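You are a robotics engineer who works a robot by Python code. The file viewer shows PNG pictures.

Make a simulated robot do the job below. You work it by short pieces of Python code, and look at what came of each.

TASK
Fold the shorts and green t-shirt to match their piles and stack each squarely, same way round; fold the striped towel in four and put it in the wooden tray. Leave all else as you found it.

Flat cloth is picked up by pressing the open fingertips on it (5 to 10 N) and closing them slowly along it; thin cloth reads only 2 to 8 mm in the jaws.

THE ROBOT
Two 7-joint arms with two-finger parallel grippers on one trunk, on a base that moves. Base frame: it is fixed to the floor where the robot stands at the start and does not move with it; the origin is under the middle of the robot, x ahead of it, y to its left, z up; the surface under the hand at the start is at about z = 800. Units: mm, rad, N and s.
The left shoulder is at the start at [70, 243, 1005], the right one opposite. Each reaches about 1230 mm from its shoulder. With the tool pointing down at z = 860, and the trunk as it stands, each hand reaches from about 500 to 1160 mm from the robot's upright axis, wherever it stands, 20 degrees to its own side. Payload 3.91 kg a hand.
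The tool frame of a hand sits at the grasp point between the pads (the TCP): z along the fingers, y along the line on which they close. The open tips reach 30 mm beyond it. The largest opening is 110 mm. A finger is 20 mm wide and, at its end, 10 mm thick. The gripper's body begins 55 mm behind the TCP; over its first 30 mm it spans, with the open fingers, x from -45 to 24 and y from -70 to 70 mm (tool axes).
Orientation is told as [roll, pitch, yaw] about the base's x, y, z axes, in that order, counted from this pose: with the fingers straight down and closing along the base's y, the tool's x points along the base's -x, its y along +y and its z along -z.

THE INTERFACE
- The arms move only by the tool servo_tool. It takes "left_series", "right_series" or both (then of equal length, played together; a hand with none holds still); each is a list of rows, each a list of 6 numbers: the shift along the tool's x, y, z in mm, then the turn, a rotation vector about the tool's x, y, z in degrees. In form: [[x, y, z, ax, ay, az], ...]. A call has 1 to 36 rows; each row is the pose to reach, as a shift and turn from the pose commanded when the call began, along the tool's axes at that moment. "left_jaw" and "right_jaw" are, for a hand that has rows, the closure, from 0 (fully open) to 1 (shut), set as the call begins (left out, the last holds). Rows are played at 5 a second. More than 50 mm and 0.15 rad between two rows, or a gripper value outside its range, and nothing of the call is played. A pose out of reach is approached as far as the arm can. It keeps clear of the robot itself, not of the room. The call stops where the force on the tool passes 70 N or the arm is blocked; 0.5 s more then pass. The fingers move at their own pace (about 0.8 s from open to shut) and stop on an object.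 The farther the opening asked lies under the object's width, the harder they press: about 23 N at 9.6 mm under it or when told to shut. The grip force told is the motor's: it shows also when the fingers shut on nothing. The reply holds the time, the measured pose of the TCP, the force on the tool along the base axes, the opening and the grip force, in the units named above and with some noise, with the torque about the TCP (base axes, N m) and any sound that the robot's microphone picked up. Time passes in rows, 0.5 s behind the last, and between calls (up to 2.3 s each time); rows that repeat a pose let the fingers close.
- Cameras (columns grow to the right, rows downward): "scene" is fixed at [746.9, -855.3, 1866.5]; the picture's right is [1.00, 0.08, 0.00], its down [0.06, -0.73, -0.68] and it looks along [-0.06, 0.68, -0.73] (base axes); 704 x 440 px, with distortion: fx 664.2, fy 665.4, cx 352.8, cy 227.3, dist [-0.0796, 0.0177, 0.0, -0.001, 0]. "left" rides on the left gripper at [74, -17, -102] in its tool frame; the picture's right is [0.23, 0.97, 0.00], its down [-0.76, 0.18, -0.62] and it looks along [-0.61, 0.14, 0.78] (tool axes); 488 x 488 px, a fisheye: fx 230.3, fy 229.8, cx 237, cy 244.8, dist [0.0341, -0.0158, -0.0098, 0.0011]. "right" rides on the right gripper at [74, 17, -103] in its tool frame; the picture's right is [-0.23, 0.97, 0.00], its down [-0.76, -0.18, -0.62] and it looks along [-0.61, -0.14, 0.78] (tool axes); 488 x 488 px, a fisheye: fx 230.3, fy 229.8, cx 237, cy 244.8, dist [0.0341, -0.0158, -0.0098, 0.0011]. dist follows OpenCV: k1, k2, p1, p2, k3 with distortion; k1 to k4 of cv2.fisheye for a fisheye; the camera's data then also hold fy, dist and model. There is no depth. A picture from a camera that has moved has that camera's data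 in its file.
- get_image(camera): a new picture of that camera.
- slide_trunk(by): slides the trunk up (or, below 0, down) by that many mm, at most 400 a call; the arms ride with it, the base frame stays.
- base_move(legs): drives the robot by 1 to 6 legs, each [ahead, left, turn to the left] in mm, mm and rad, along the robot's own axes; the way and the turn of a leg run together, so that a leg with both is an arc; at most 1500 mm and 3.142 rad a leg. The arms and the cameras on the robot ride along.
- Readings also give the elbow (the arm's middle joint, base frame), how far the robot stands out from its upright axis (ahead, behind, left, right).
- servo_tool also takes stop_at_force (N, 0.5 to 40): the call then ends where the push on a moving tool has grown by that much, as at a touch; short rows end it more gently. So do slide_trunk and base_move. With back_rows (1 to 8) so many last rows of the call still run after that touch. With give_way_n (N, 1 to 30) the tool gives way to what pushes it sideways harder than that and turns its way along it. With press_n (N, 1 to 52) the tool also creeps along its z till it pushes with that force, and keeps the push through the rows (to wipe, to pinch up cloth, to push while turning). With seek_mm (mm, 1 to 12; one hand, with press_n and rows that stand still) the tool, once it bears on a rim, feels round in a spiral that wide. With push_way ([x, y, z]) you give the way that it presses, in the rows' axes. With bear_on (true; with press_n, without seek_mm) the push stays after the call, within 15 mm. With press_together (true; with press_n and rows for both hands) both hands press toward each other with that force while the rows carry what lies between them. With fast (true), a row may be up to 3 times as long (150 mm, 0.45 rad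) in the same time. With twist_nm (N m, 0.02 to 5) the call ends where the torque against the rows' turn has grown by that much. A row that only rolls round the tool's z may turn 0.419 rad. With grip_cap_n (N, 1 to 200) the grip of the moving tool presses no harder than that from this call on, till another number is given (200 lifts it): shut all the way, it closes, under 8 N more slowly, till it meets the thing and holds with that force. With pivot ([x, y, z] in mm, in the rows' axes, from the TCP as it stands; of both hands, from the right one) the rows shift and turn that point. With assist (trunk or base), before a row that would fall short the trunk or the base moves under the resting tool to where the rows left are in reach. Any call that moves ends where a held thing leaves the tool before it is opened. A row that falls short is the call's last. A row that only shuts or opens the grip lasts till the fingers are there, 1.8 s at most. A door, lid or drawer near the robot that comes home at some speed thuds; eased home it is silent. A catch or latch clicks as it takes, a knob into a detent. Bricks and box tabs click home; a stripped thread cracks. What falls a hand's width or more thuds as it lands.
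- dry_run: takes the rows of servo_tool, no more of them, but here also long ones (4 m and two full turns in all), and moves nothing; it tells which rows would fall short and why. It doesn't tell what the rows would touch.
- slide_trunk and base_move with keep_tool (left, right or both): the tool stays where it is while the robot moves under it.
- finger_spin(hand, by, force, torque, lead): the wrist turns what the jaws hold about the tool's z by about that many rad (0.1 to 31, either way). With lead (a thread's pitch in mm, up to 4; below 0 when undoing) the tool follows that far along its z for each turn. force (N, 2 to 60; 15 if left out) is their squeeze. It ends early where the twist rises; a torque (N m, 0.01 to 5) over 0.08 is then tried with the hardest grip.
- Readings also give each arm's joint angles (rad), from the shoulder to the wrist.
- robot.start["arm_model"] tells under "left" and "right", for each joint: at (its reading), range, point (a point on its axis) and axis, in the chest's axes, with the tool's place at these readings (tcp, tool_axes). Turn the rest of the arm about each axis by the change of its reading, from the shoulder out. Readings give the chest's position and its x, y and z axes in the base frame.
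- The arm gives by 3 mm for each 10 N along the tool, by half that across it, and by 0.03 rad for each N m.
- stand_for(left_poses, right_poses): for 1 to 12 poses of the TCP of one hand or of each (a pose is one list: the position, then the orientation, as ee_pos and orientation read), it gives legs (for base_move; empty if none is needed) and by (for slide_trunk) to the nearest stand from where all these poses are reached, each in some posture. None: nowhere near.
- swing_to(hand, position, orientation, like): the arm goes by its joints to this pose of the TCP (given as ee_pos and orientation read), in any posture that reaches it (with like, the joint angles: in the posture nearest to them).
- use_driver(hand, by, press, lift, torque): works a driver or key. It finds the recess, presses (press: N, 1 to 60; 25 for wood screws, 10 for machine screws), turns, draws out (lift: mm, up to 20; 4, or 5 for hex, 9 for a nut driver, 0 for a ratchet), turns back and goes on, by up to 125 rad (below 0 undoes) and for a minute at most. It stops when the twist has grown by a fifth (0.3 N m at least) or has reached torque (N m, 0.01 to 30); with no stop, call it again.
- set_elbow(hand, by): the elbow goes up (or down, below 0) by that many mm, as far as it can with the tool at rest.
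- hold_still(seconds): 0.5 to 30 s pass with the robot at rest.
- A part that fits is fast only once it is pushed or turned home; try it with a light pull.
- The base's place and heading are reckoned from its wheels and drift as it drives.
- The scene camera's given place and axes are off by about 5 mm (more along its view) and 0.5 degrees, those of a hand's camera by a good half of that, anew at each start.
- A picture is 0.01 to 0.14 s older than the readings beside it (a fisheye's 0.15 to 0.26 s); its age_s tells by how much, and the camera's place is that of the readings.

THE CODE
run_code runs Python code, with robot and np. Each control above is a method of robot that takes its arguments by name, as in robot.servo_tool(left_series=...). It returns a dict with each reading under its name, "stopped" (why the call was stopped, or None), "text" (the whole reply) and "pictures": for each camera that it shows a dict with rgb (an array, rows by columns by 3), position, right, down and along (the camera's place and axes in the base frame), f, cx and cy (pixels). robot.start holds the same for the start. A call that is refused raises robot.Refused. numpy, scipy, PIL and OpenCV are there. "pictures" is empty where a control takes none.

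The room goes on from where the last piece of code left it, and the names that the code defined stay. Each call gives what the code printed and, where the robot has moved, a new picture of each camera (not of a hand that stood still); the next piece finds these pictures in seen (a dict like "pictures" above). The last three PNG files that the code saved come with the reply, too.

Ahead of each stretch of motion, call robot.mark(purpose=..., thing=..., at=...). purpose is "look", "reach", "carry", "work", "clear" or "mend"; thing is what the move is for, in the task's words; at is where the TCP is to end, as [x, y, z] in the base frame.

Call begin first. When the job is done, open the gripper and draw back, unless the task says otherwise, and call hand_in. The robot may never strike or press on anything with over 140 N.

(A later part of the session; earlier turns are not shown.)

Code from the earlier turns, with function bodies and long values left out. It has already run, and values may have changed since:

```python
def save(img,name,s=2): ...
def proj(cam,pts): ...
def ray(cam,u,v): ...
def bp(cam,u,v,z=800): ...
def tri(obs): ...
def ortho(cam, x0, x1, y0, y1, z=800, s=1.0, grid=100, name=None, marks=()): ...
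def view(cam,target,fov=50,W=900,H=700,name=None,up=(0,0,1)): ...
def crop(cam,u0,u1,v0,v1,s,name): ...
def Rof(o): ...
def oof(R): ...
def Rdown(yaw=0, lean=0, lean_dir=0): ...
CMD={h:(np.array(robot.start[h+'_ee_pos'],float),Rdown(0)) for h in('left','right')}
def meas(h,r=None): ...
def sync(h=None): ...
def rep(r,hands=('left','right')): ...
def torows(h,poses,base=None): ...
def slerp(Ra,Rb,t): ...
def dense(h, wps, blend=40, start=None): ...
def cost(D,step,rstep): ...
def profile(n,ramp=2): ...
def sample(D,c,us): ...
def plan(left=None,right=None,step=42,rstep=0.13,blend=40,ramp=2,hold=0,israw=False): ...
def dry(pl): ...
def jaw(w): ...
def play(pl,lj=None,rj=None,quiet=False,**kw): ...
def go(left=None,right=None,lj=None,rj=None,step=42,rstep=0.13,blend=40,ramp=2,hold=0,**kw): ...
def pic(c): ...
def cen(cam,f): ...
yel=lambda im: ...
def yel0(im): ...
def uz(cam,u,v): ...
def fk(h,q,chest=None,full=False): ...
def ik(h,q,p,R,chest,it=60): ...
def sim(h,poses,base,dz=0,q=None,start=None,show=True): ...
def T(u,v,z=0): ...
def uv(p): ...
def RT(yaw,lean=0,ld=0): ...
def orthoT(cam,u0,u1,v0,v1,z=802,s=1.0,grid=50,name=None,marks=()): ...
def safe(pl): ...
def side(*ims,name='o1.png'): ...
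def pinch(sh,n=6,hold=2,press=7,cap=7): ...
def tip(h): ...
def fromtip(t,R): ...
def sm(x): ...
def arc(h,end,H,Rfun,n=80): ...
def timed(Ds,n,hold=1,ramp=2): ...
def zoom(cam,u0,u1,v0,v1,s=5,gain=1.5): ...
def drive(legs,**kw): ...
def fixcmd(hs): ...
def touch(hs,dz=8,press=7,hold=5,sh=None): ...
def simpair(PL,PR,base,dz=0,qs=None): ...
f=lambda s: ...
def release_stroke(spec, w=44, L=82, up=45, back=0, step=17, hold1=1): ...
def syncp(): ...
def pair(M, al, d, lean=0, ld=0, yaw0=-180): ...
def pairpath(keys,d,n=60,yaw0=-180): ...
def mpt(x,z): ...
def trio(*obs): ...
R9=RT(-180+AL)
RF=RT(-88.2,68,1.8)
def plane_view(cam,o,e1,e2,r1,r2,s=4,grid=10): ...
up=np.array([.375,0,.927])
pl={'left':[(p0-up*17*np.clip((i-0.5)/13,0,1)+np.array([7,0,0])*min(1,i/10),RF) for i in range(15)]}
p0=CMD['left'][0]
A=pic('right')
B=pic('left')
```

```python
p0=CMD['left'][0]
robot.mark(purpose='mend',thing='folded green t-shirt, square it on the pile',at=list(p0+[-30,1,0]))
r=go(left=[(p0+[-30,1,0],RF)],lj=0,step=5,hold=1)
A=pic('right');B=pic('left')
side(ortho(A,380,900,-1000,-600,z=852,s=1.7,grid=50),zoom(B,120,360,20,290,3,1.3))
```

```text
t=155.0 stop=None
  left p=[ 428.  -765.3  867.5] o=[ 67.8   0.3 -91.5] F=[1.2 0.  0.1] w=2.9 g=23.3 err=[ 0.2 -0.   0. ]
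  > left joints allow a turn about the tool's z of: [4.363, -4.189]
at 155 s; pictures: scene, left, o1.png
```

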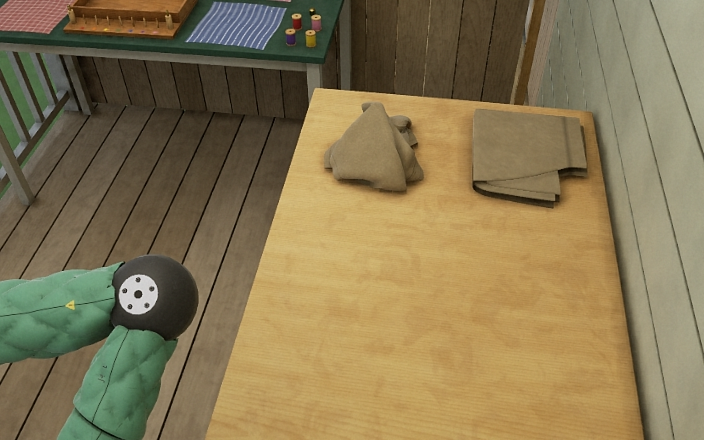

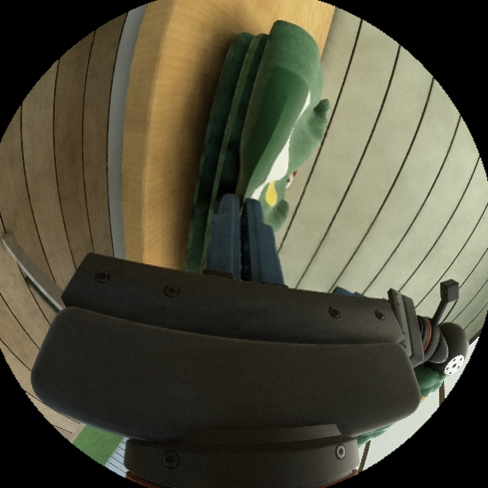

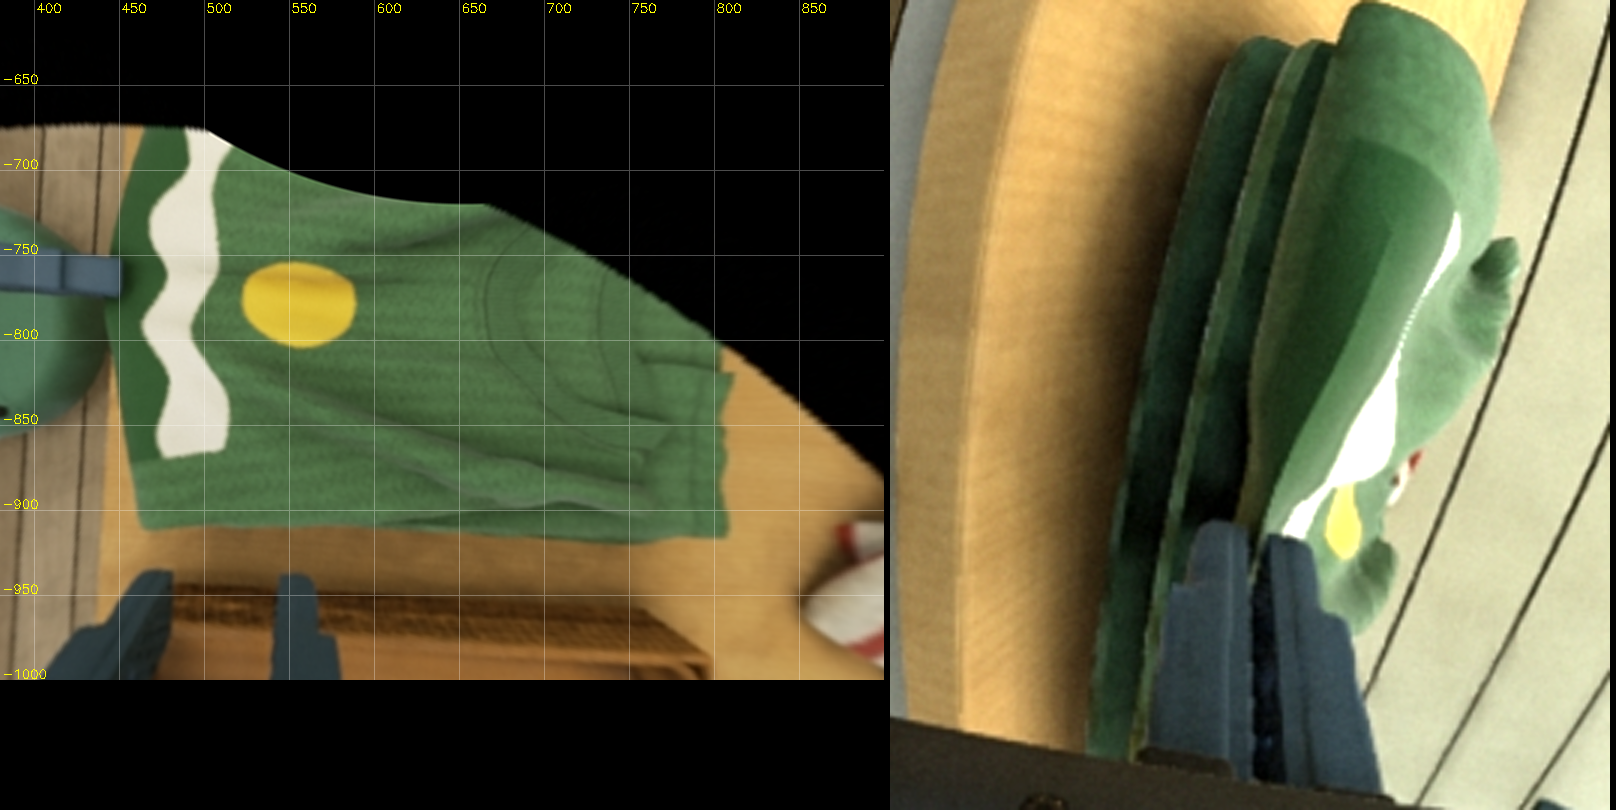

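```python
p0=CMD['left'][0]
robot.mark(purpose='mend',thing='folded green t-shirt, shoulders',at=[720,-690,985])
plL=plan(left=[(p0+[-30,0,8],RF)],step=8,ramp=3)
r=play(plL,lj=28,quiet=True)
pl=safe(plan(left=[fromtip([440,-755,950],RT(-88.2,50,1.8)),(np.array([600,-700,1000]),RT(-88.2,10,1.8)),(np.array([715,-690,985]),R9)],right=[(np.array([712,-880,985]),R9)],hold=1,step=36))
r=play(pl,lj=44,rj=44)
A=pic('right');B=pic('left')
side(ortho(A,420,900,-1000,-600,z=855,s=1.8,grid=50),ortho(B,420,900,-1000,-600,z=855,s=1.8,grid=50))
side(zoom(B,60,360,70,300,3,1.4),zoom(A,30,330,0,280,3,1.4),name='o2.png')
```

```text
t=160.3 stop=None
  left p=[ 714.6 -690.3  984.6] o=[ -0.1   0.  -91.7] F=[0.  0.2 0.1] w=44.0 g=0.1 err=[-0.4 -0.3 -0.4]
  right p=[ 712.1 -881.   986. ] o=[  0.1   0.1 -91.7] F=[ 0.4  0.4 -0.2] w=43.8 g=0.0 err=[ 0.1 -1.   1. ]
  > left joints allow a turn about the tool's z of: [2.269, -3.665]
  > right joints allow a turn about the tool's z of: [3.665, -2.269]
at 160 s; pictures: scene, right, left, o1.png, o2.png
```

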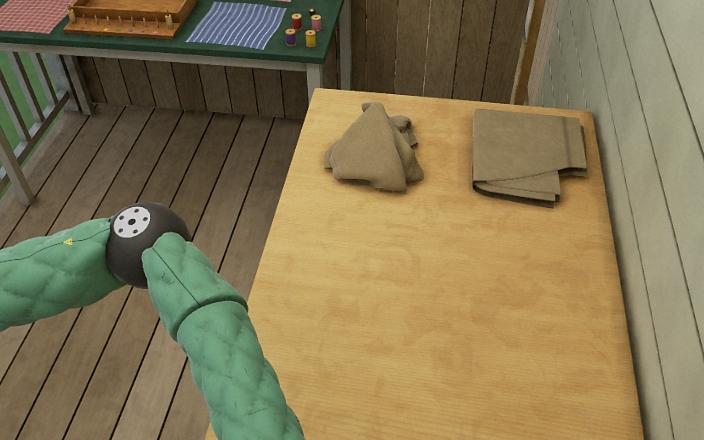

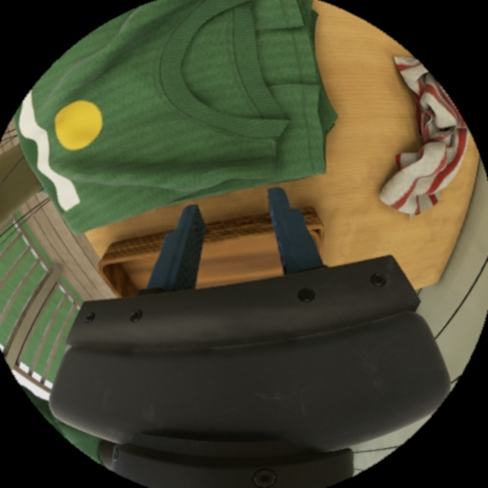

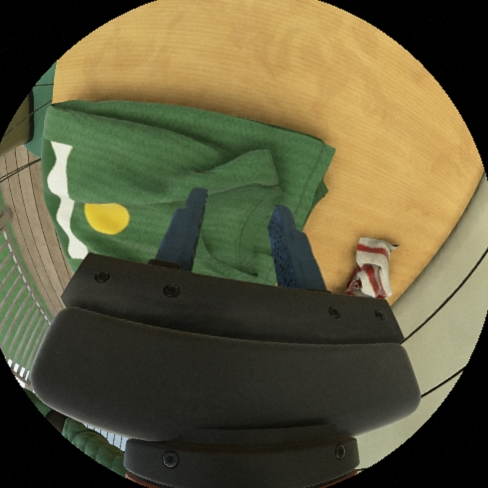

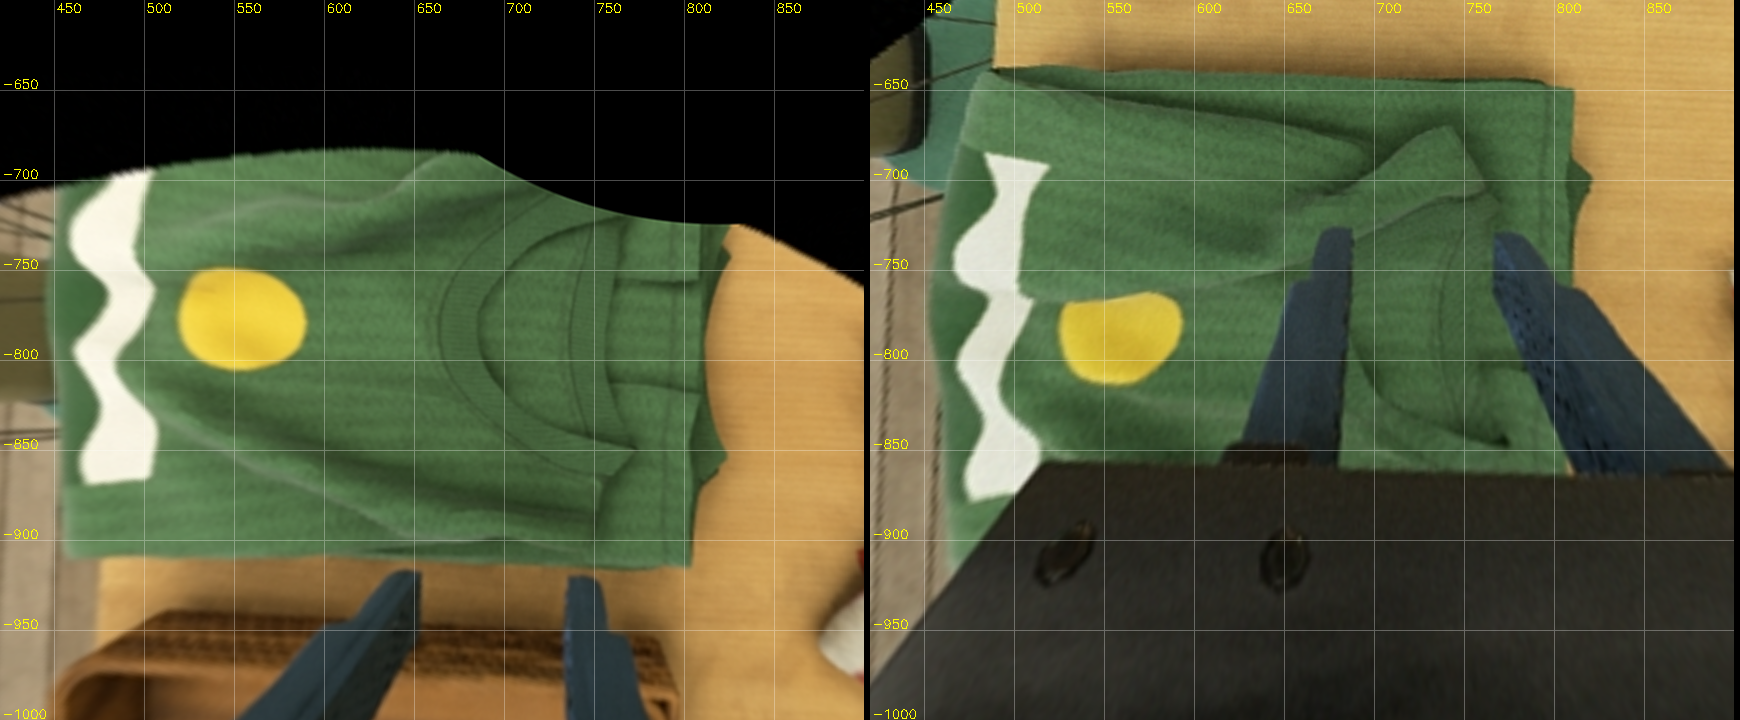

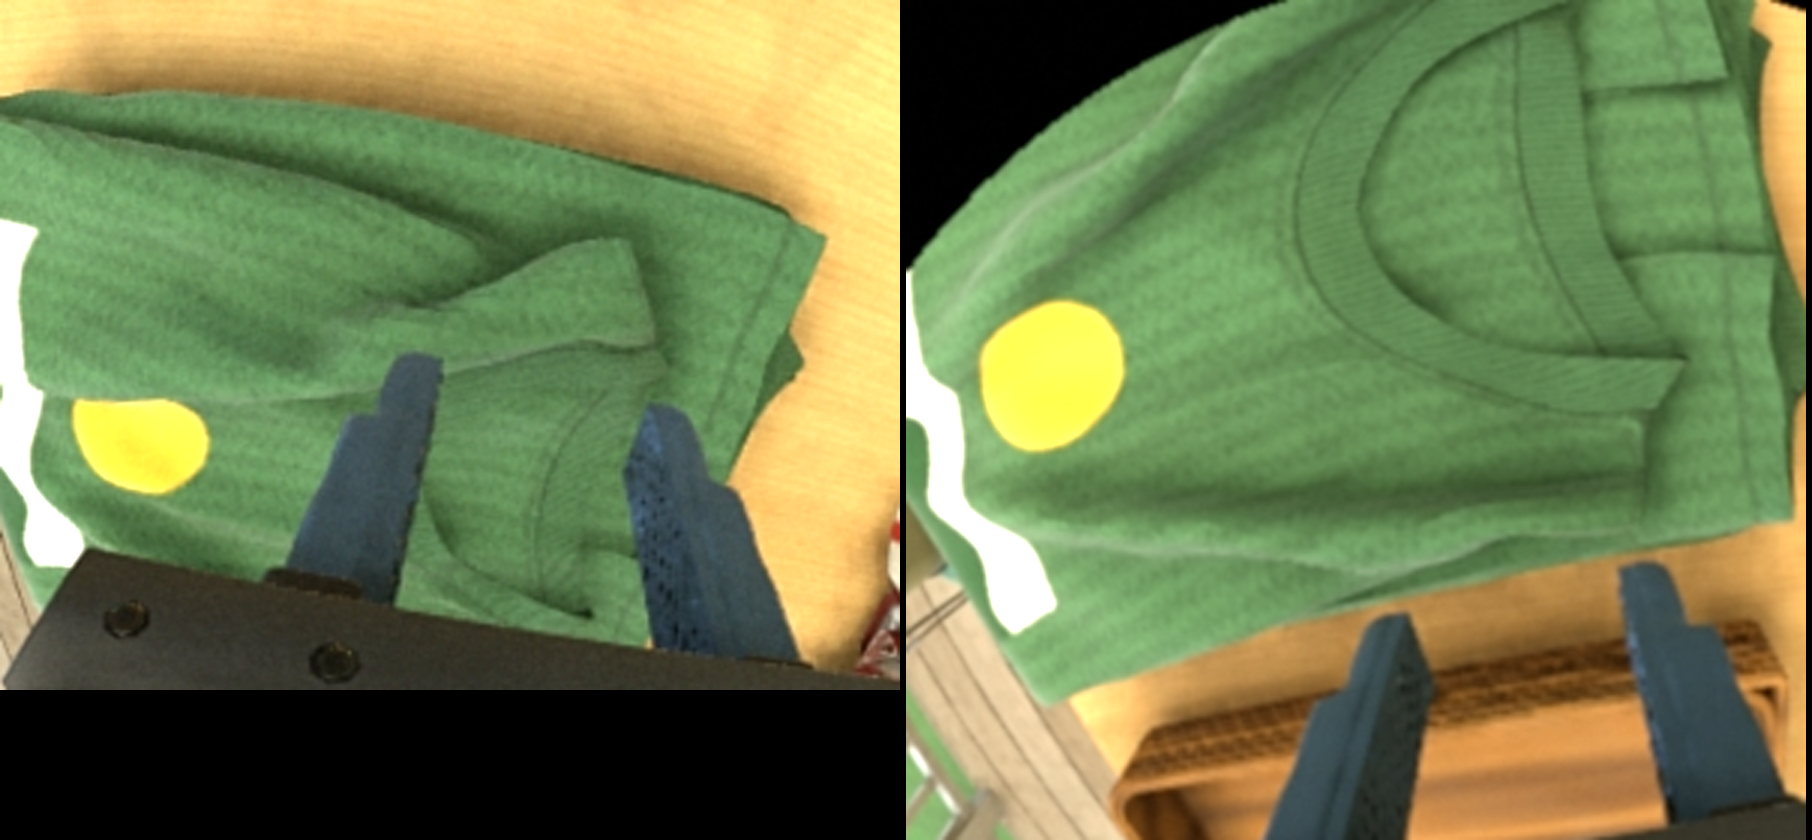

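```python
X=np.array([1.,0,0]);Y=np.array([0,1.,0])
robot.mark(purpose='mend',thing='folded green t-shirt, shoulders',at=[728,-694,880])
r=go(left=[(np.array([728,-694,905.]),R9)],right=[(np.array([722,-886,905.]),R9)],step=22)
r=touch(['left','right'],dz=14,hold=6,press=4)
r=pinch({'left':-X*10,'right':-X*10},n=4,hold=4,cap=30,press=4);fixcmd(['left','right'])
pL,pR=CMD['left'][0],CMD['right'][0]
r=go(left=[(pL+[12,2,20],R9)],right=[(pR+[12,-1,20],R9)],step=7,hold=1,lj=0,rj=0,grip_cap_n=200)
A=pic('right');B=pic('left')
side(zoom(B,60,380,40,300,2.8,1.4),zoom(A,60,380,0,280,2.8,1.4),name='o2.png')
```

```text
t=162.0 stop=None
  left p=[ 727.7 -694.6  904.6] o=[ -0.1   0.  -91.7] F=[0.  0.2 0. ] w=44.0 g=0.0 err=[-0.3 -0.6 -0.4]
  right p=[ 722.2 -887.   905.6] o=[  0.1   0.1 -91.7] F=[0.4 0.5 0.1] w=43.8 g=0.0 err=[ 0.2 -1.   0.6]
  > left joints allow a turn about the tool's z of: [2.269, -3.665]
  > right joints allow a turn about the tool's z of: [3.665, -2.269]
t=163.9 stop=None
  left p=[ 728.  -694.   881.7] o=[ -0.1   0.  -91.7] F=[-0.1 -0.2  2.6] w=44.0 g=0.1 err=[ 0.   0.  -9.3]
  right p=[ 722.3 -886.9  882. ] o=[  0.1   0.1 -91.7] F=[0.7 0.1 1.8] w=43.7 g=0.1 err=[ 0.3 -0.9 -9. ]
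  > left joints allow a turn about the tool's z of: [2.269, -3.665]
  > right joints allow a turn about the tool's z of: [3.665, -2.269]
t=165.7 stop=None
  left p=[ 718.  -694.5  880.7] o=[ -0.3   0.3 -91.6] F=[-0.5  0.4  3.5] w=2.4 g=22.3 err=[ 0.  -0.5 -1. ]
  right p=[ 712.3 -886.4  879.6] o=[  0.3   0.1 -91.6] F=[1.3 1.  3.3] w=7.1 g=6.9 err=[ 0.   0.5 -2.4]
  > left joints allow a turn about the tool's z of: [2.269, -3.665]
  > right joints allow a turn about the tool's z of: [3.665, -2.269]
t=167.5 stop=None
  left p=[ 730.1 -692.3  899.2] o=[ -0.2   0.3 -91.7] F=[ 0.   0.2 -0.1] w=2.2 g=22.8 err=[ 0.1  0.2 -0.5]
  right p=[ 724.  -887.5  897.9] o=[  0.2   0.1 -91.6] F=[ 0.1  0.5 -0.1] w=6.7 g=5.6 err=[-0.3 -0.1 -0.7]
  > left joints allow a turn about the tool's z of: [2.269, -3.665]
  > right joints allow a turn about the tool's z of: [3.665, -2.269]
at 168 s; pictures: scene, right, left, o2.png
```

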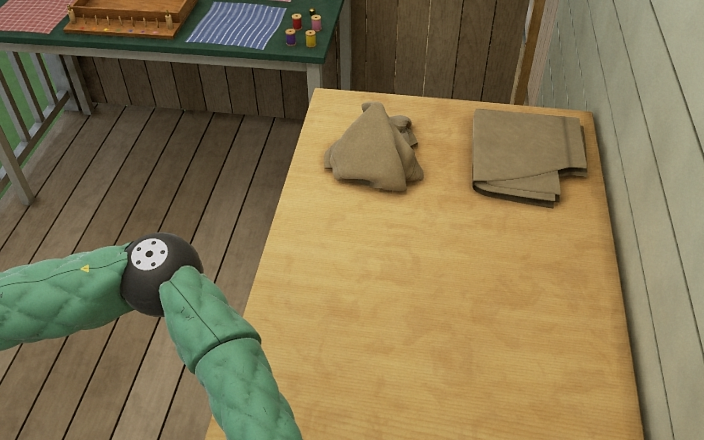

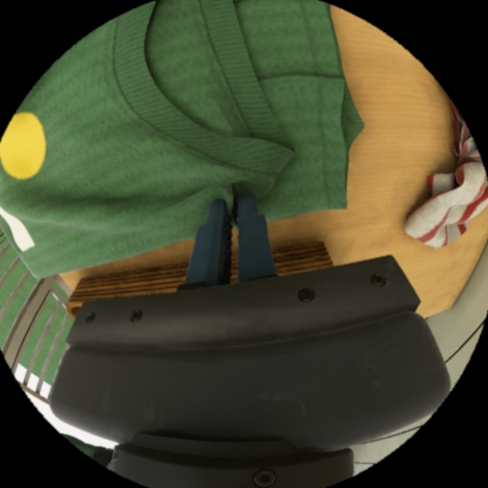

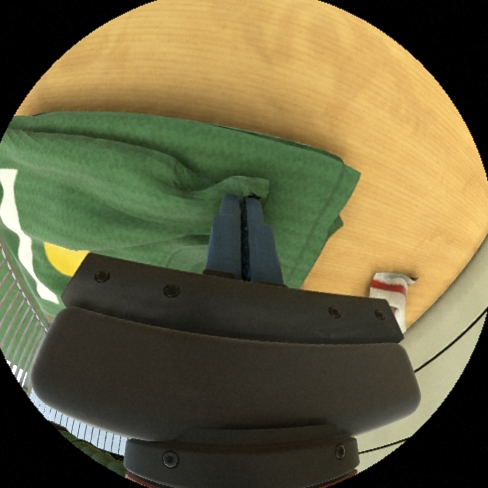

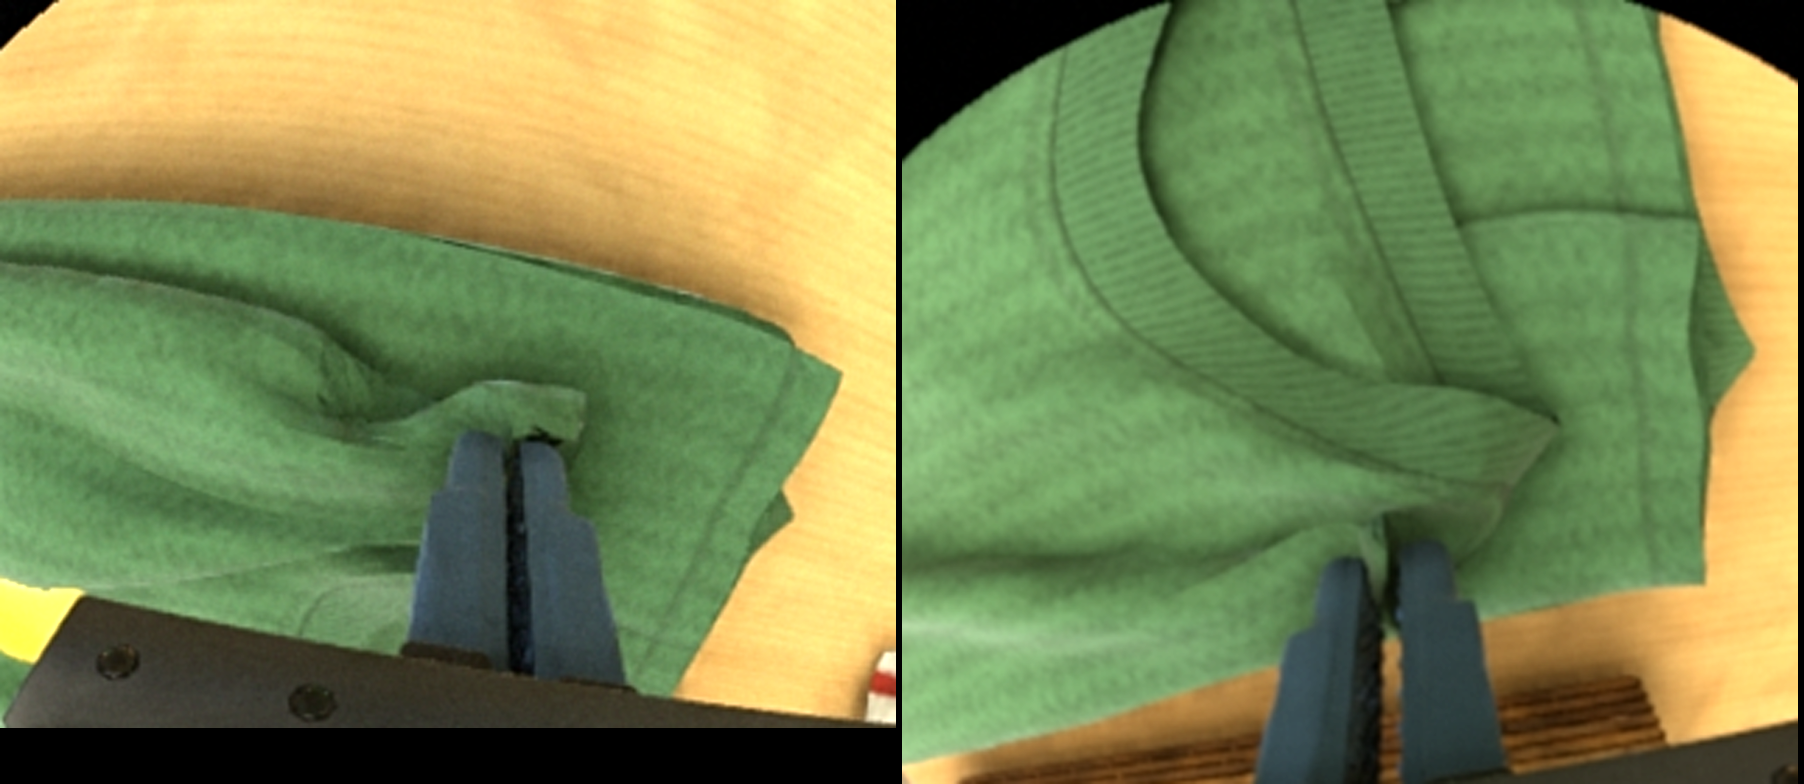

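```python
pL,pR=CMD['left'][0],CMD['right'][0]
robot.mark(purpose='mend',thing='folded green t-shirt, shoulders',at=list(pL+[50,12,0]))
r=go(left=[(pL+[25,6,12],R9),(pL+[50,12,0],R9)],right=[(pR+[25,-3,12],R9),(pR+[50,-7,0],R9)],step=7,hold=1,blend=20)
A=pic('right');B=pic('left')
side(ortho(A,420,900,-1000,-600,z=858,s=1.8,grid=50),ortho(B,420,900,-1000,-600,z=858,s=1.8,grid=50))
side(zoom(B,0,380,40,300,2.5,1.4),zoom(A,0,380,0,280,2.5,1.4),name='o2.png')
```

```text
t=169.8 stop=None
  left p=[ 780.1 -680.6  899.1] o=[ -0.3   0.3 -91.7] F=[-0.3  0.  -0.1] w=2.2 g=22.8 err=[ 0.1 -0.1 -0.6]
  right p=[ 774.5 -895.3  898.4] o=[  0.2   0.1 -91.7] F=[0.2 0.5 0. ] w=6.7 g=5.8 err=[ 0.2 -0.9 -0.2]
  > left joints allow a turn about the tool's z of: [2.269, -4.014]
  > right joints allow a turn about the tool's z of: [3.665, -2.094]
at 170 s; pictures: scene, right, left, o1.png, o2.png
```

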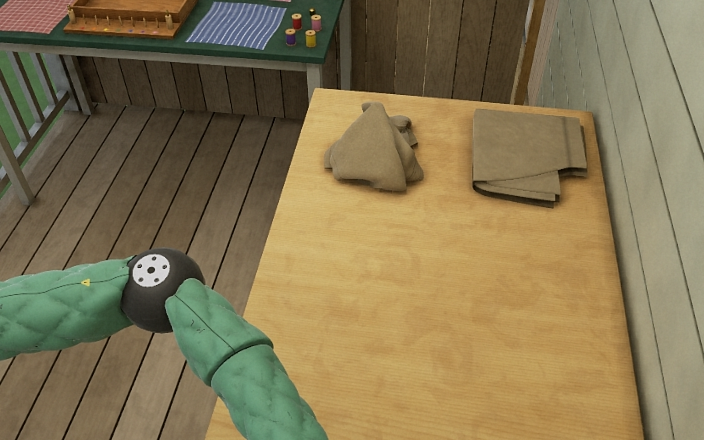

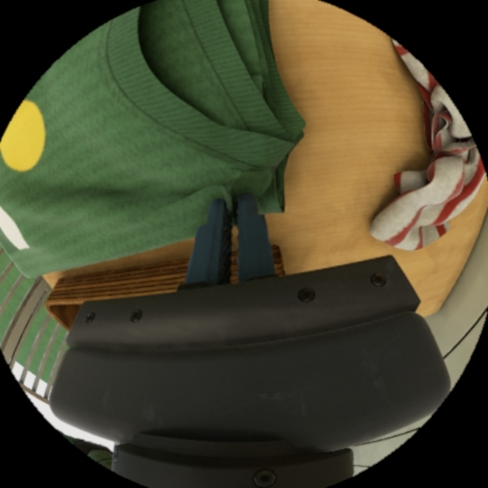

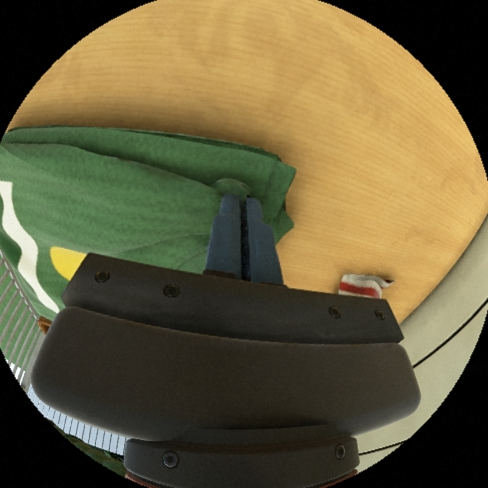

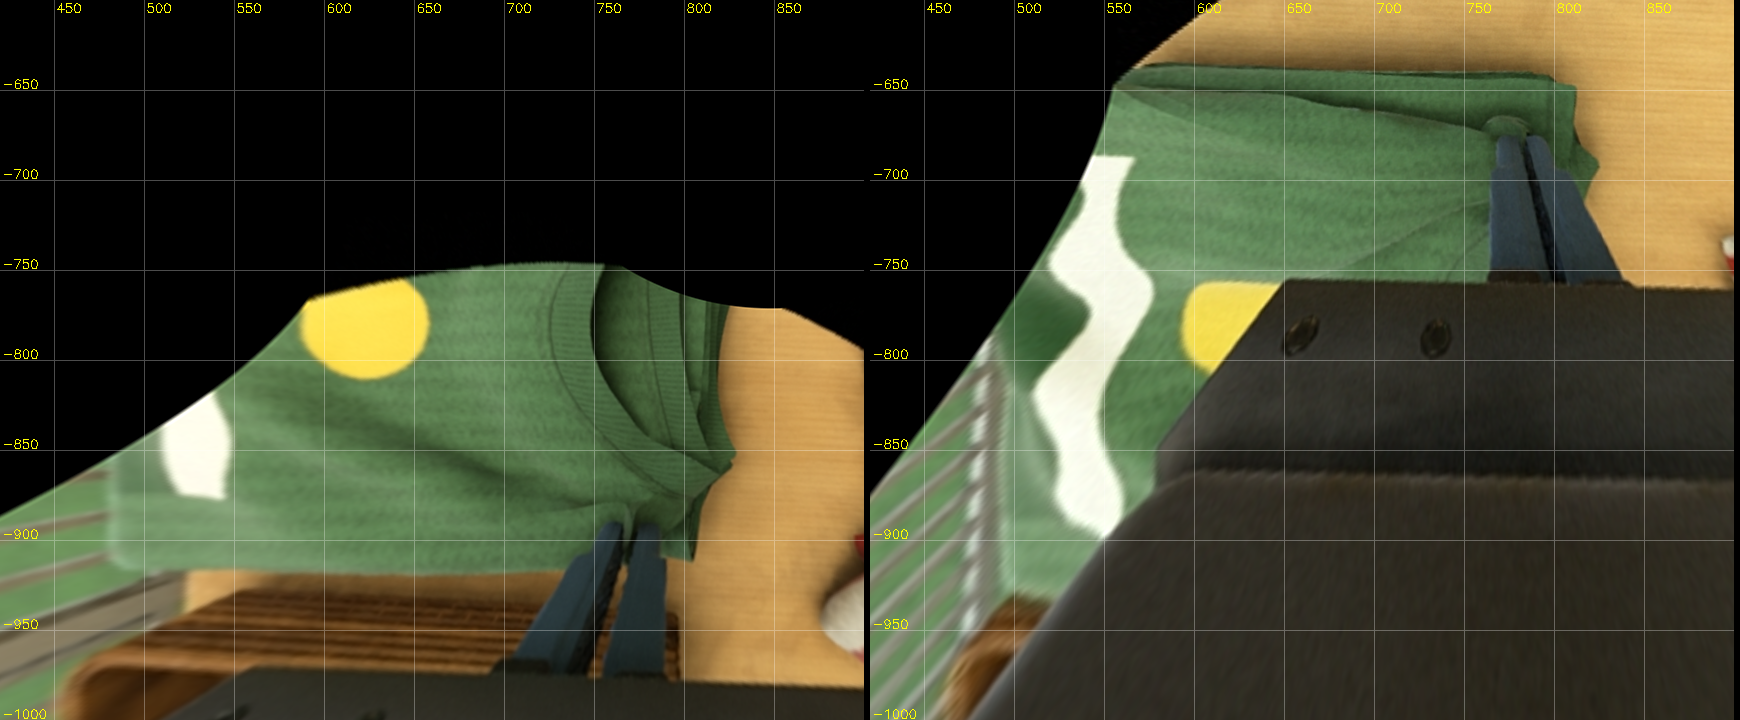

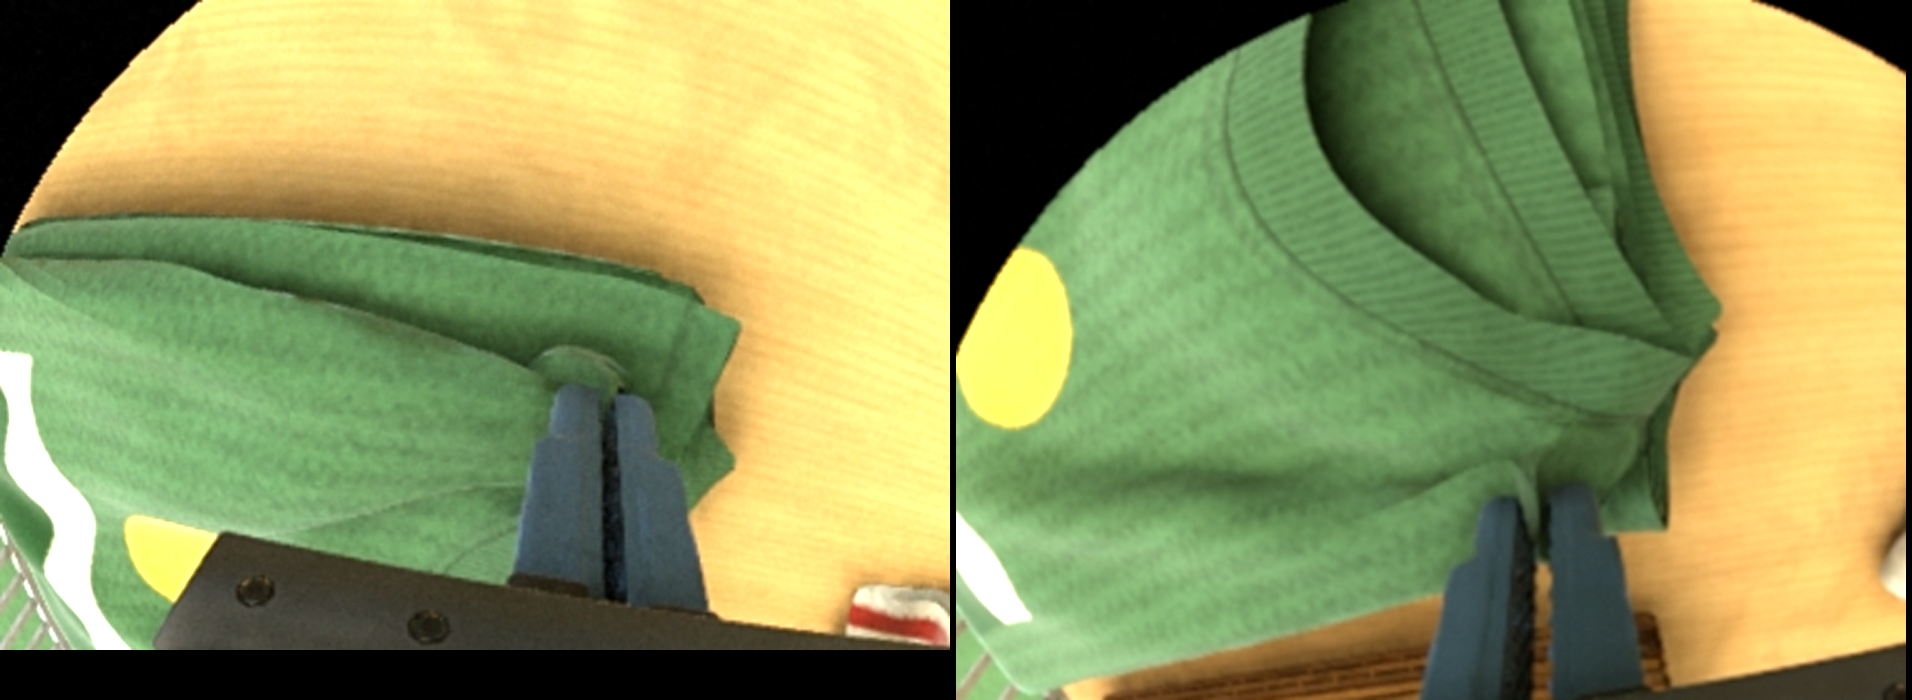

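```python
pL,pR=CMD['left'][0],CMD['right'][0]
robot.mark(purpose='mend',thing='folded green t-shirt, shoulders',at=[800,-673,882])
r=go(left=[(np.array([785,-673,887.]),R9)],right=[(np.array([777,-895,887.]),R9)],step=6,ramp=1)
r=touch(['left','right'],dz=2,hold=1,press=2.5)
pl={h:[(CMD[h][0]+X*d*min(1,(i+1)/2),R9) for i in range(3)] for h,d in(('left',14),('right',14))}
r=play(pl,lj=36,rj=36,press_n=2);fixcmd(['left','right'])
robot.mark(purpose='clear',thing='folded green t-shirt',at=[690,-690,1040])
pL,pR=CMD['left'][0],CMD['right'][0]
r=go(left=[(pL+[4,0,45],R9),(np.array([690,-700,1050.]),R9)],right=[(pR+[4,0,45],R9),(np.array([700,-890,1050.]),R9)],step=30,hold=1,blend=20,ramp=3)
A=pic('right');B=pic('left')
side(ortho(A,420,900,-1000,-600,z=858,s=1.8,grid=50),ortho(B,420,900,-1000,-600,z=858,s=1.8,grid=50))
side(zoom(B,60,360,70,300,3,1.4),zoom(A,60,360,0,250,3,1.4),name='o2.png')
```

```text
t=171.5 stop=None
  left p=[ 784.7 -672.7  886.3] o=[ -0.3   0.3 -91.7] F=[-0.5 -0.5  0.3] w=2.2 g=23.0 err=[-0.3  0.3 -0.7]
  right p=[ 776.9 -895.5  887.3] o=[  0.3   0.1 -91.7] F=[-0.1  0.6  1. ] w=6.7 g=5.7 err=[-0.1 -0.5  0.3]
  > left joints allow a turn about the tool's z of: [2.094, -4.014]
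  > right joints allow a turn about the tool's z of: [3.665, -2.094]
t=172.5 stop=None
  left p=[ 784.6 -673.5  881.9] o=[ -0.3   0.3 -91.7] F=[-0.5 -0.1  0.6] w=2.2 g=23.1 err=[-0.4 -0.5 -3.1]
  right p=[ 776.9 -895.   885.4] o=[  0.3   0.1 -91.7] F=[0.1 0.9 1.4] w=6.7 g=5.5 err=[-0.1  0.   0.4]
  > left joints allow a turn about the tool's z of: [2.094, -4.014]
  > right joints allow a turn about the tool's z of: [3.665, -2.094]
t=173.7 stop=None
  left p=[ 798.8 -672.8  881.5] o=[  0.    0.4 -91.7] F=[-0.9  0.   0.6] w=33.7 g=0.7 err=[ 0.2  0.7 -0.4]
  right p=[ 790.8 -895.6  884.5] o=[  0.2   0.2 -91.7] F=[0.3 0.2 0.2] w=35.8 g=0.8 err=[-0.1 -0.6 -0.9]
  > left joints allow a turn about the tool's z of: [2.094, -3.84]
  > right joints allow a turn about the tool's z of: [3.84, -2.094]
t=176.3 stop=None
  left p=[ 690.5 -700.9 1050. ] o=[ -0.1   0.4 -91.7] F=[ 0.   0.2 -0.1] w=36.7 g=0.1 err=[ 0.5 -0.9  0. ]
  right p=[ 699.4 -890.  1049.8] o=[  0.2   0.1 -91.6] F=[0.2 0.5 0. ] w=35.7 g=0.1 err=[-0.6  0.  -0.2]
  > left joints allow a turn about the tool's z of: [2.443, -3.665]
  > right joints allow a turn about the tool's z of: [3.665, -2.269]
at 176 s; pictures: scene, right, left, o1.png, o2.png
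```

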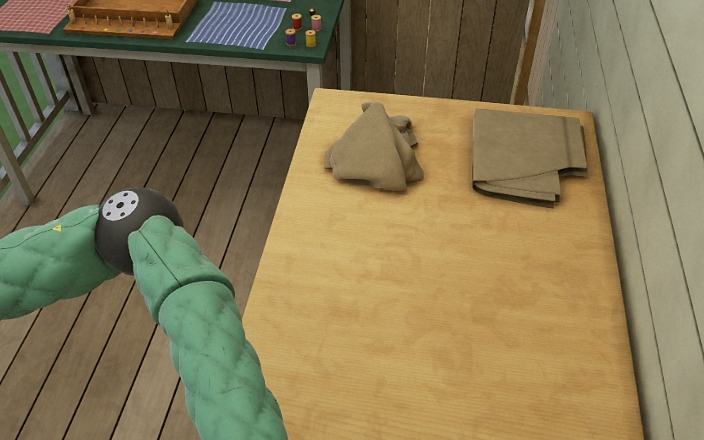

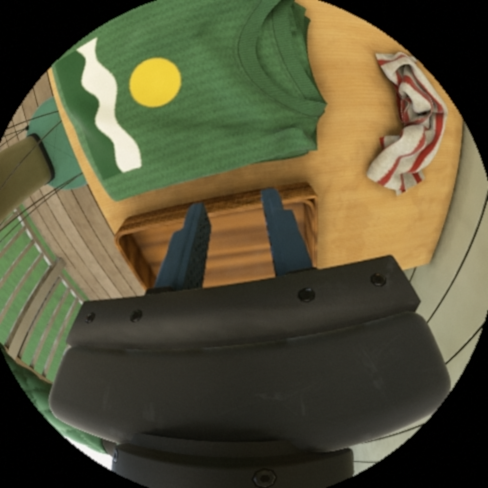

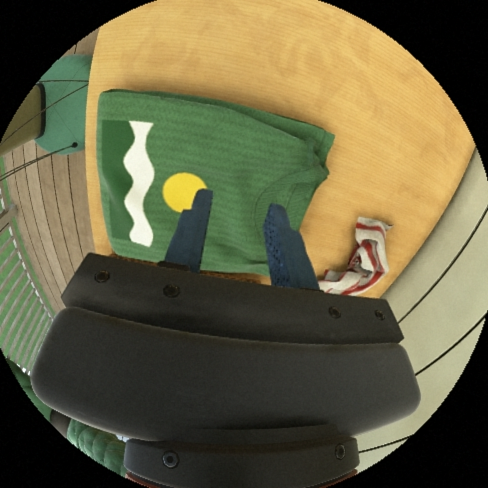

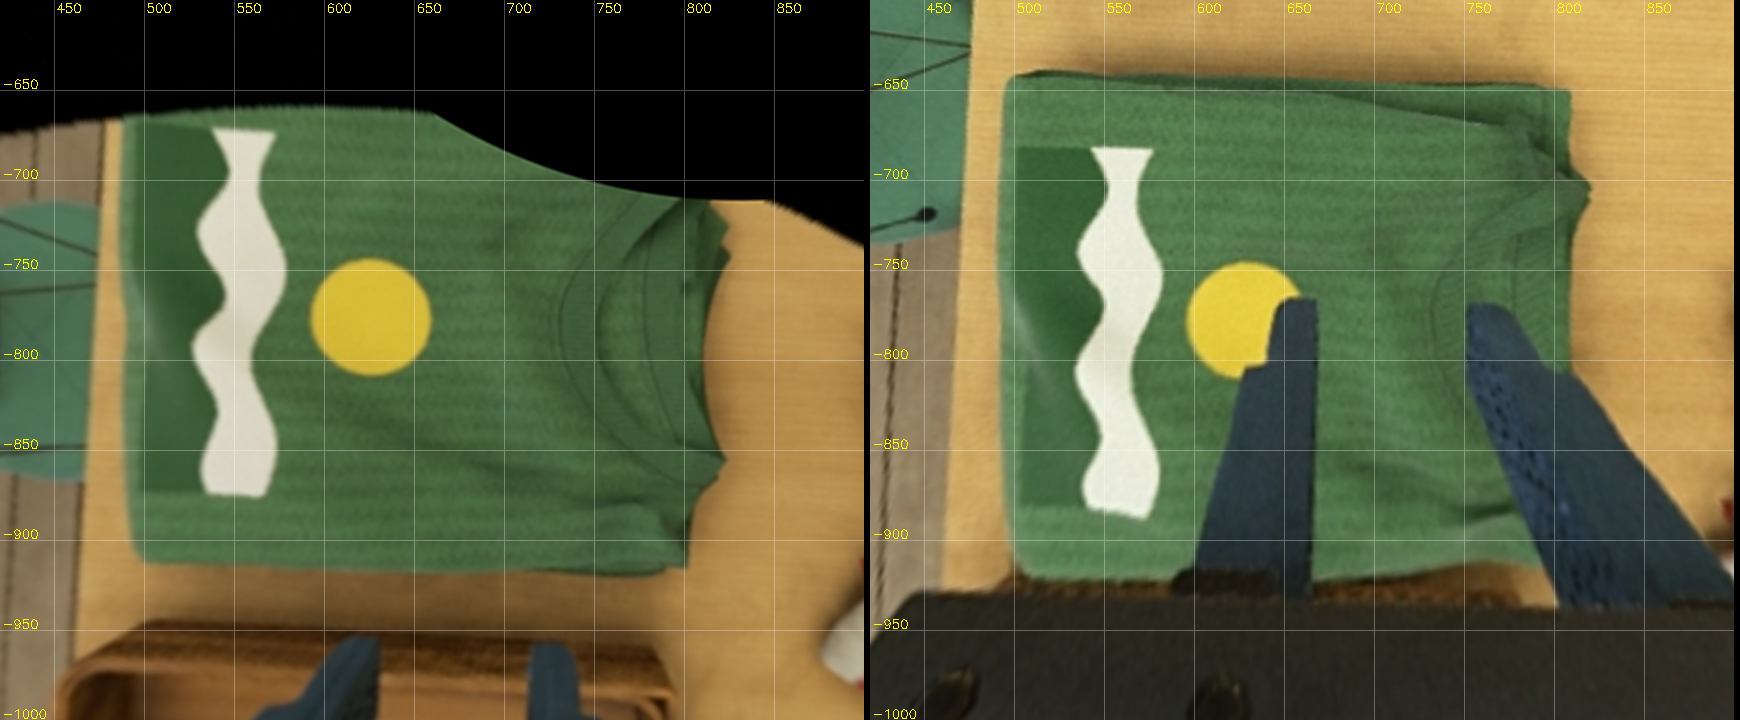

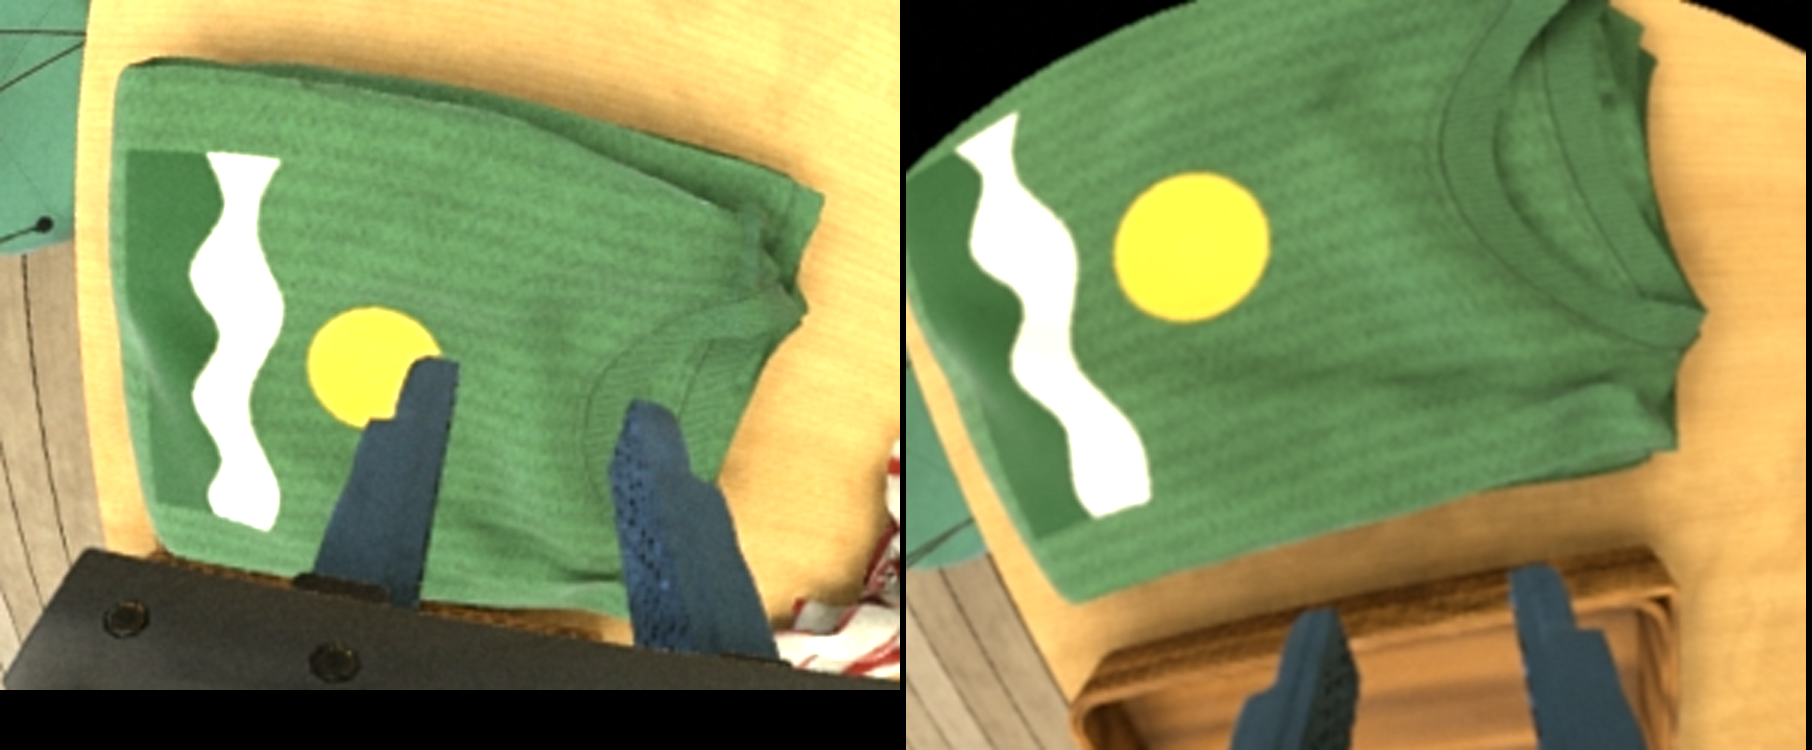

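```python
robot.mark(purpose='mend',thing='t-shirt pile, back to its place',at=[860,-784,845])
drive([[200,0,0]])
CMD['left']=(meas('left')[0],R9);CMD['right']=(meas('right')[0],R9)
A4=pic('right');B4=pic('left')
side(ortho(A4,750,1200,-1100,-700,z=820,s=2,grid=50),ortho(B4,750,1200,-1100,-700,z=820,s=2,grid=50))
```

```text
t=179.6 stop=None
  left p=[ 891.1 -702.  1050.9] o=[ -0.1   0.4 -91.8] F=[ 0.  -0.2  0. ] w=36.7 g=0.2 err=[0. 0. 0.]
  right p=[ 899.7 -891.3 1050.5] o=[  0.2   0.1 -91.7] F=[0.6 0.4 0. ] w=35.7 g=0.1 err=[0. 0. 0.]
  base [37.5, -722.3, 0.004]
at 180 s; pictures: scene, right, left, o1.png
```

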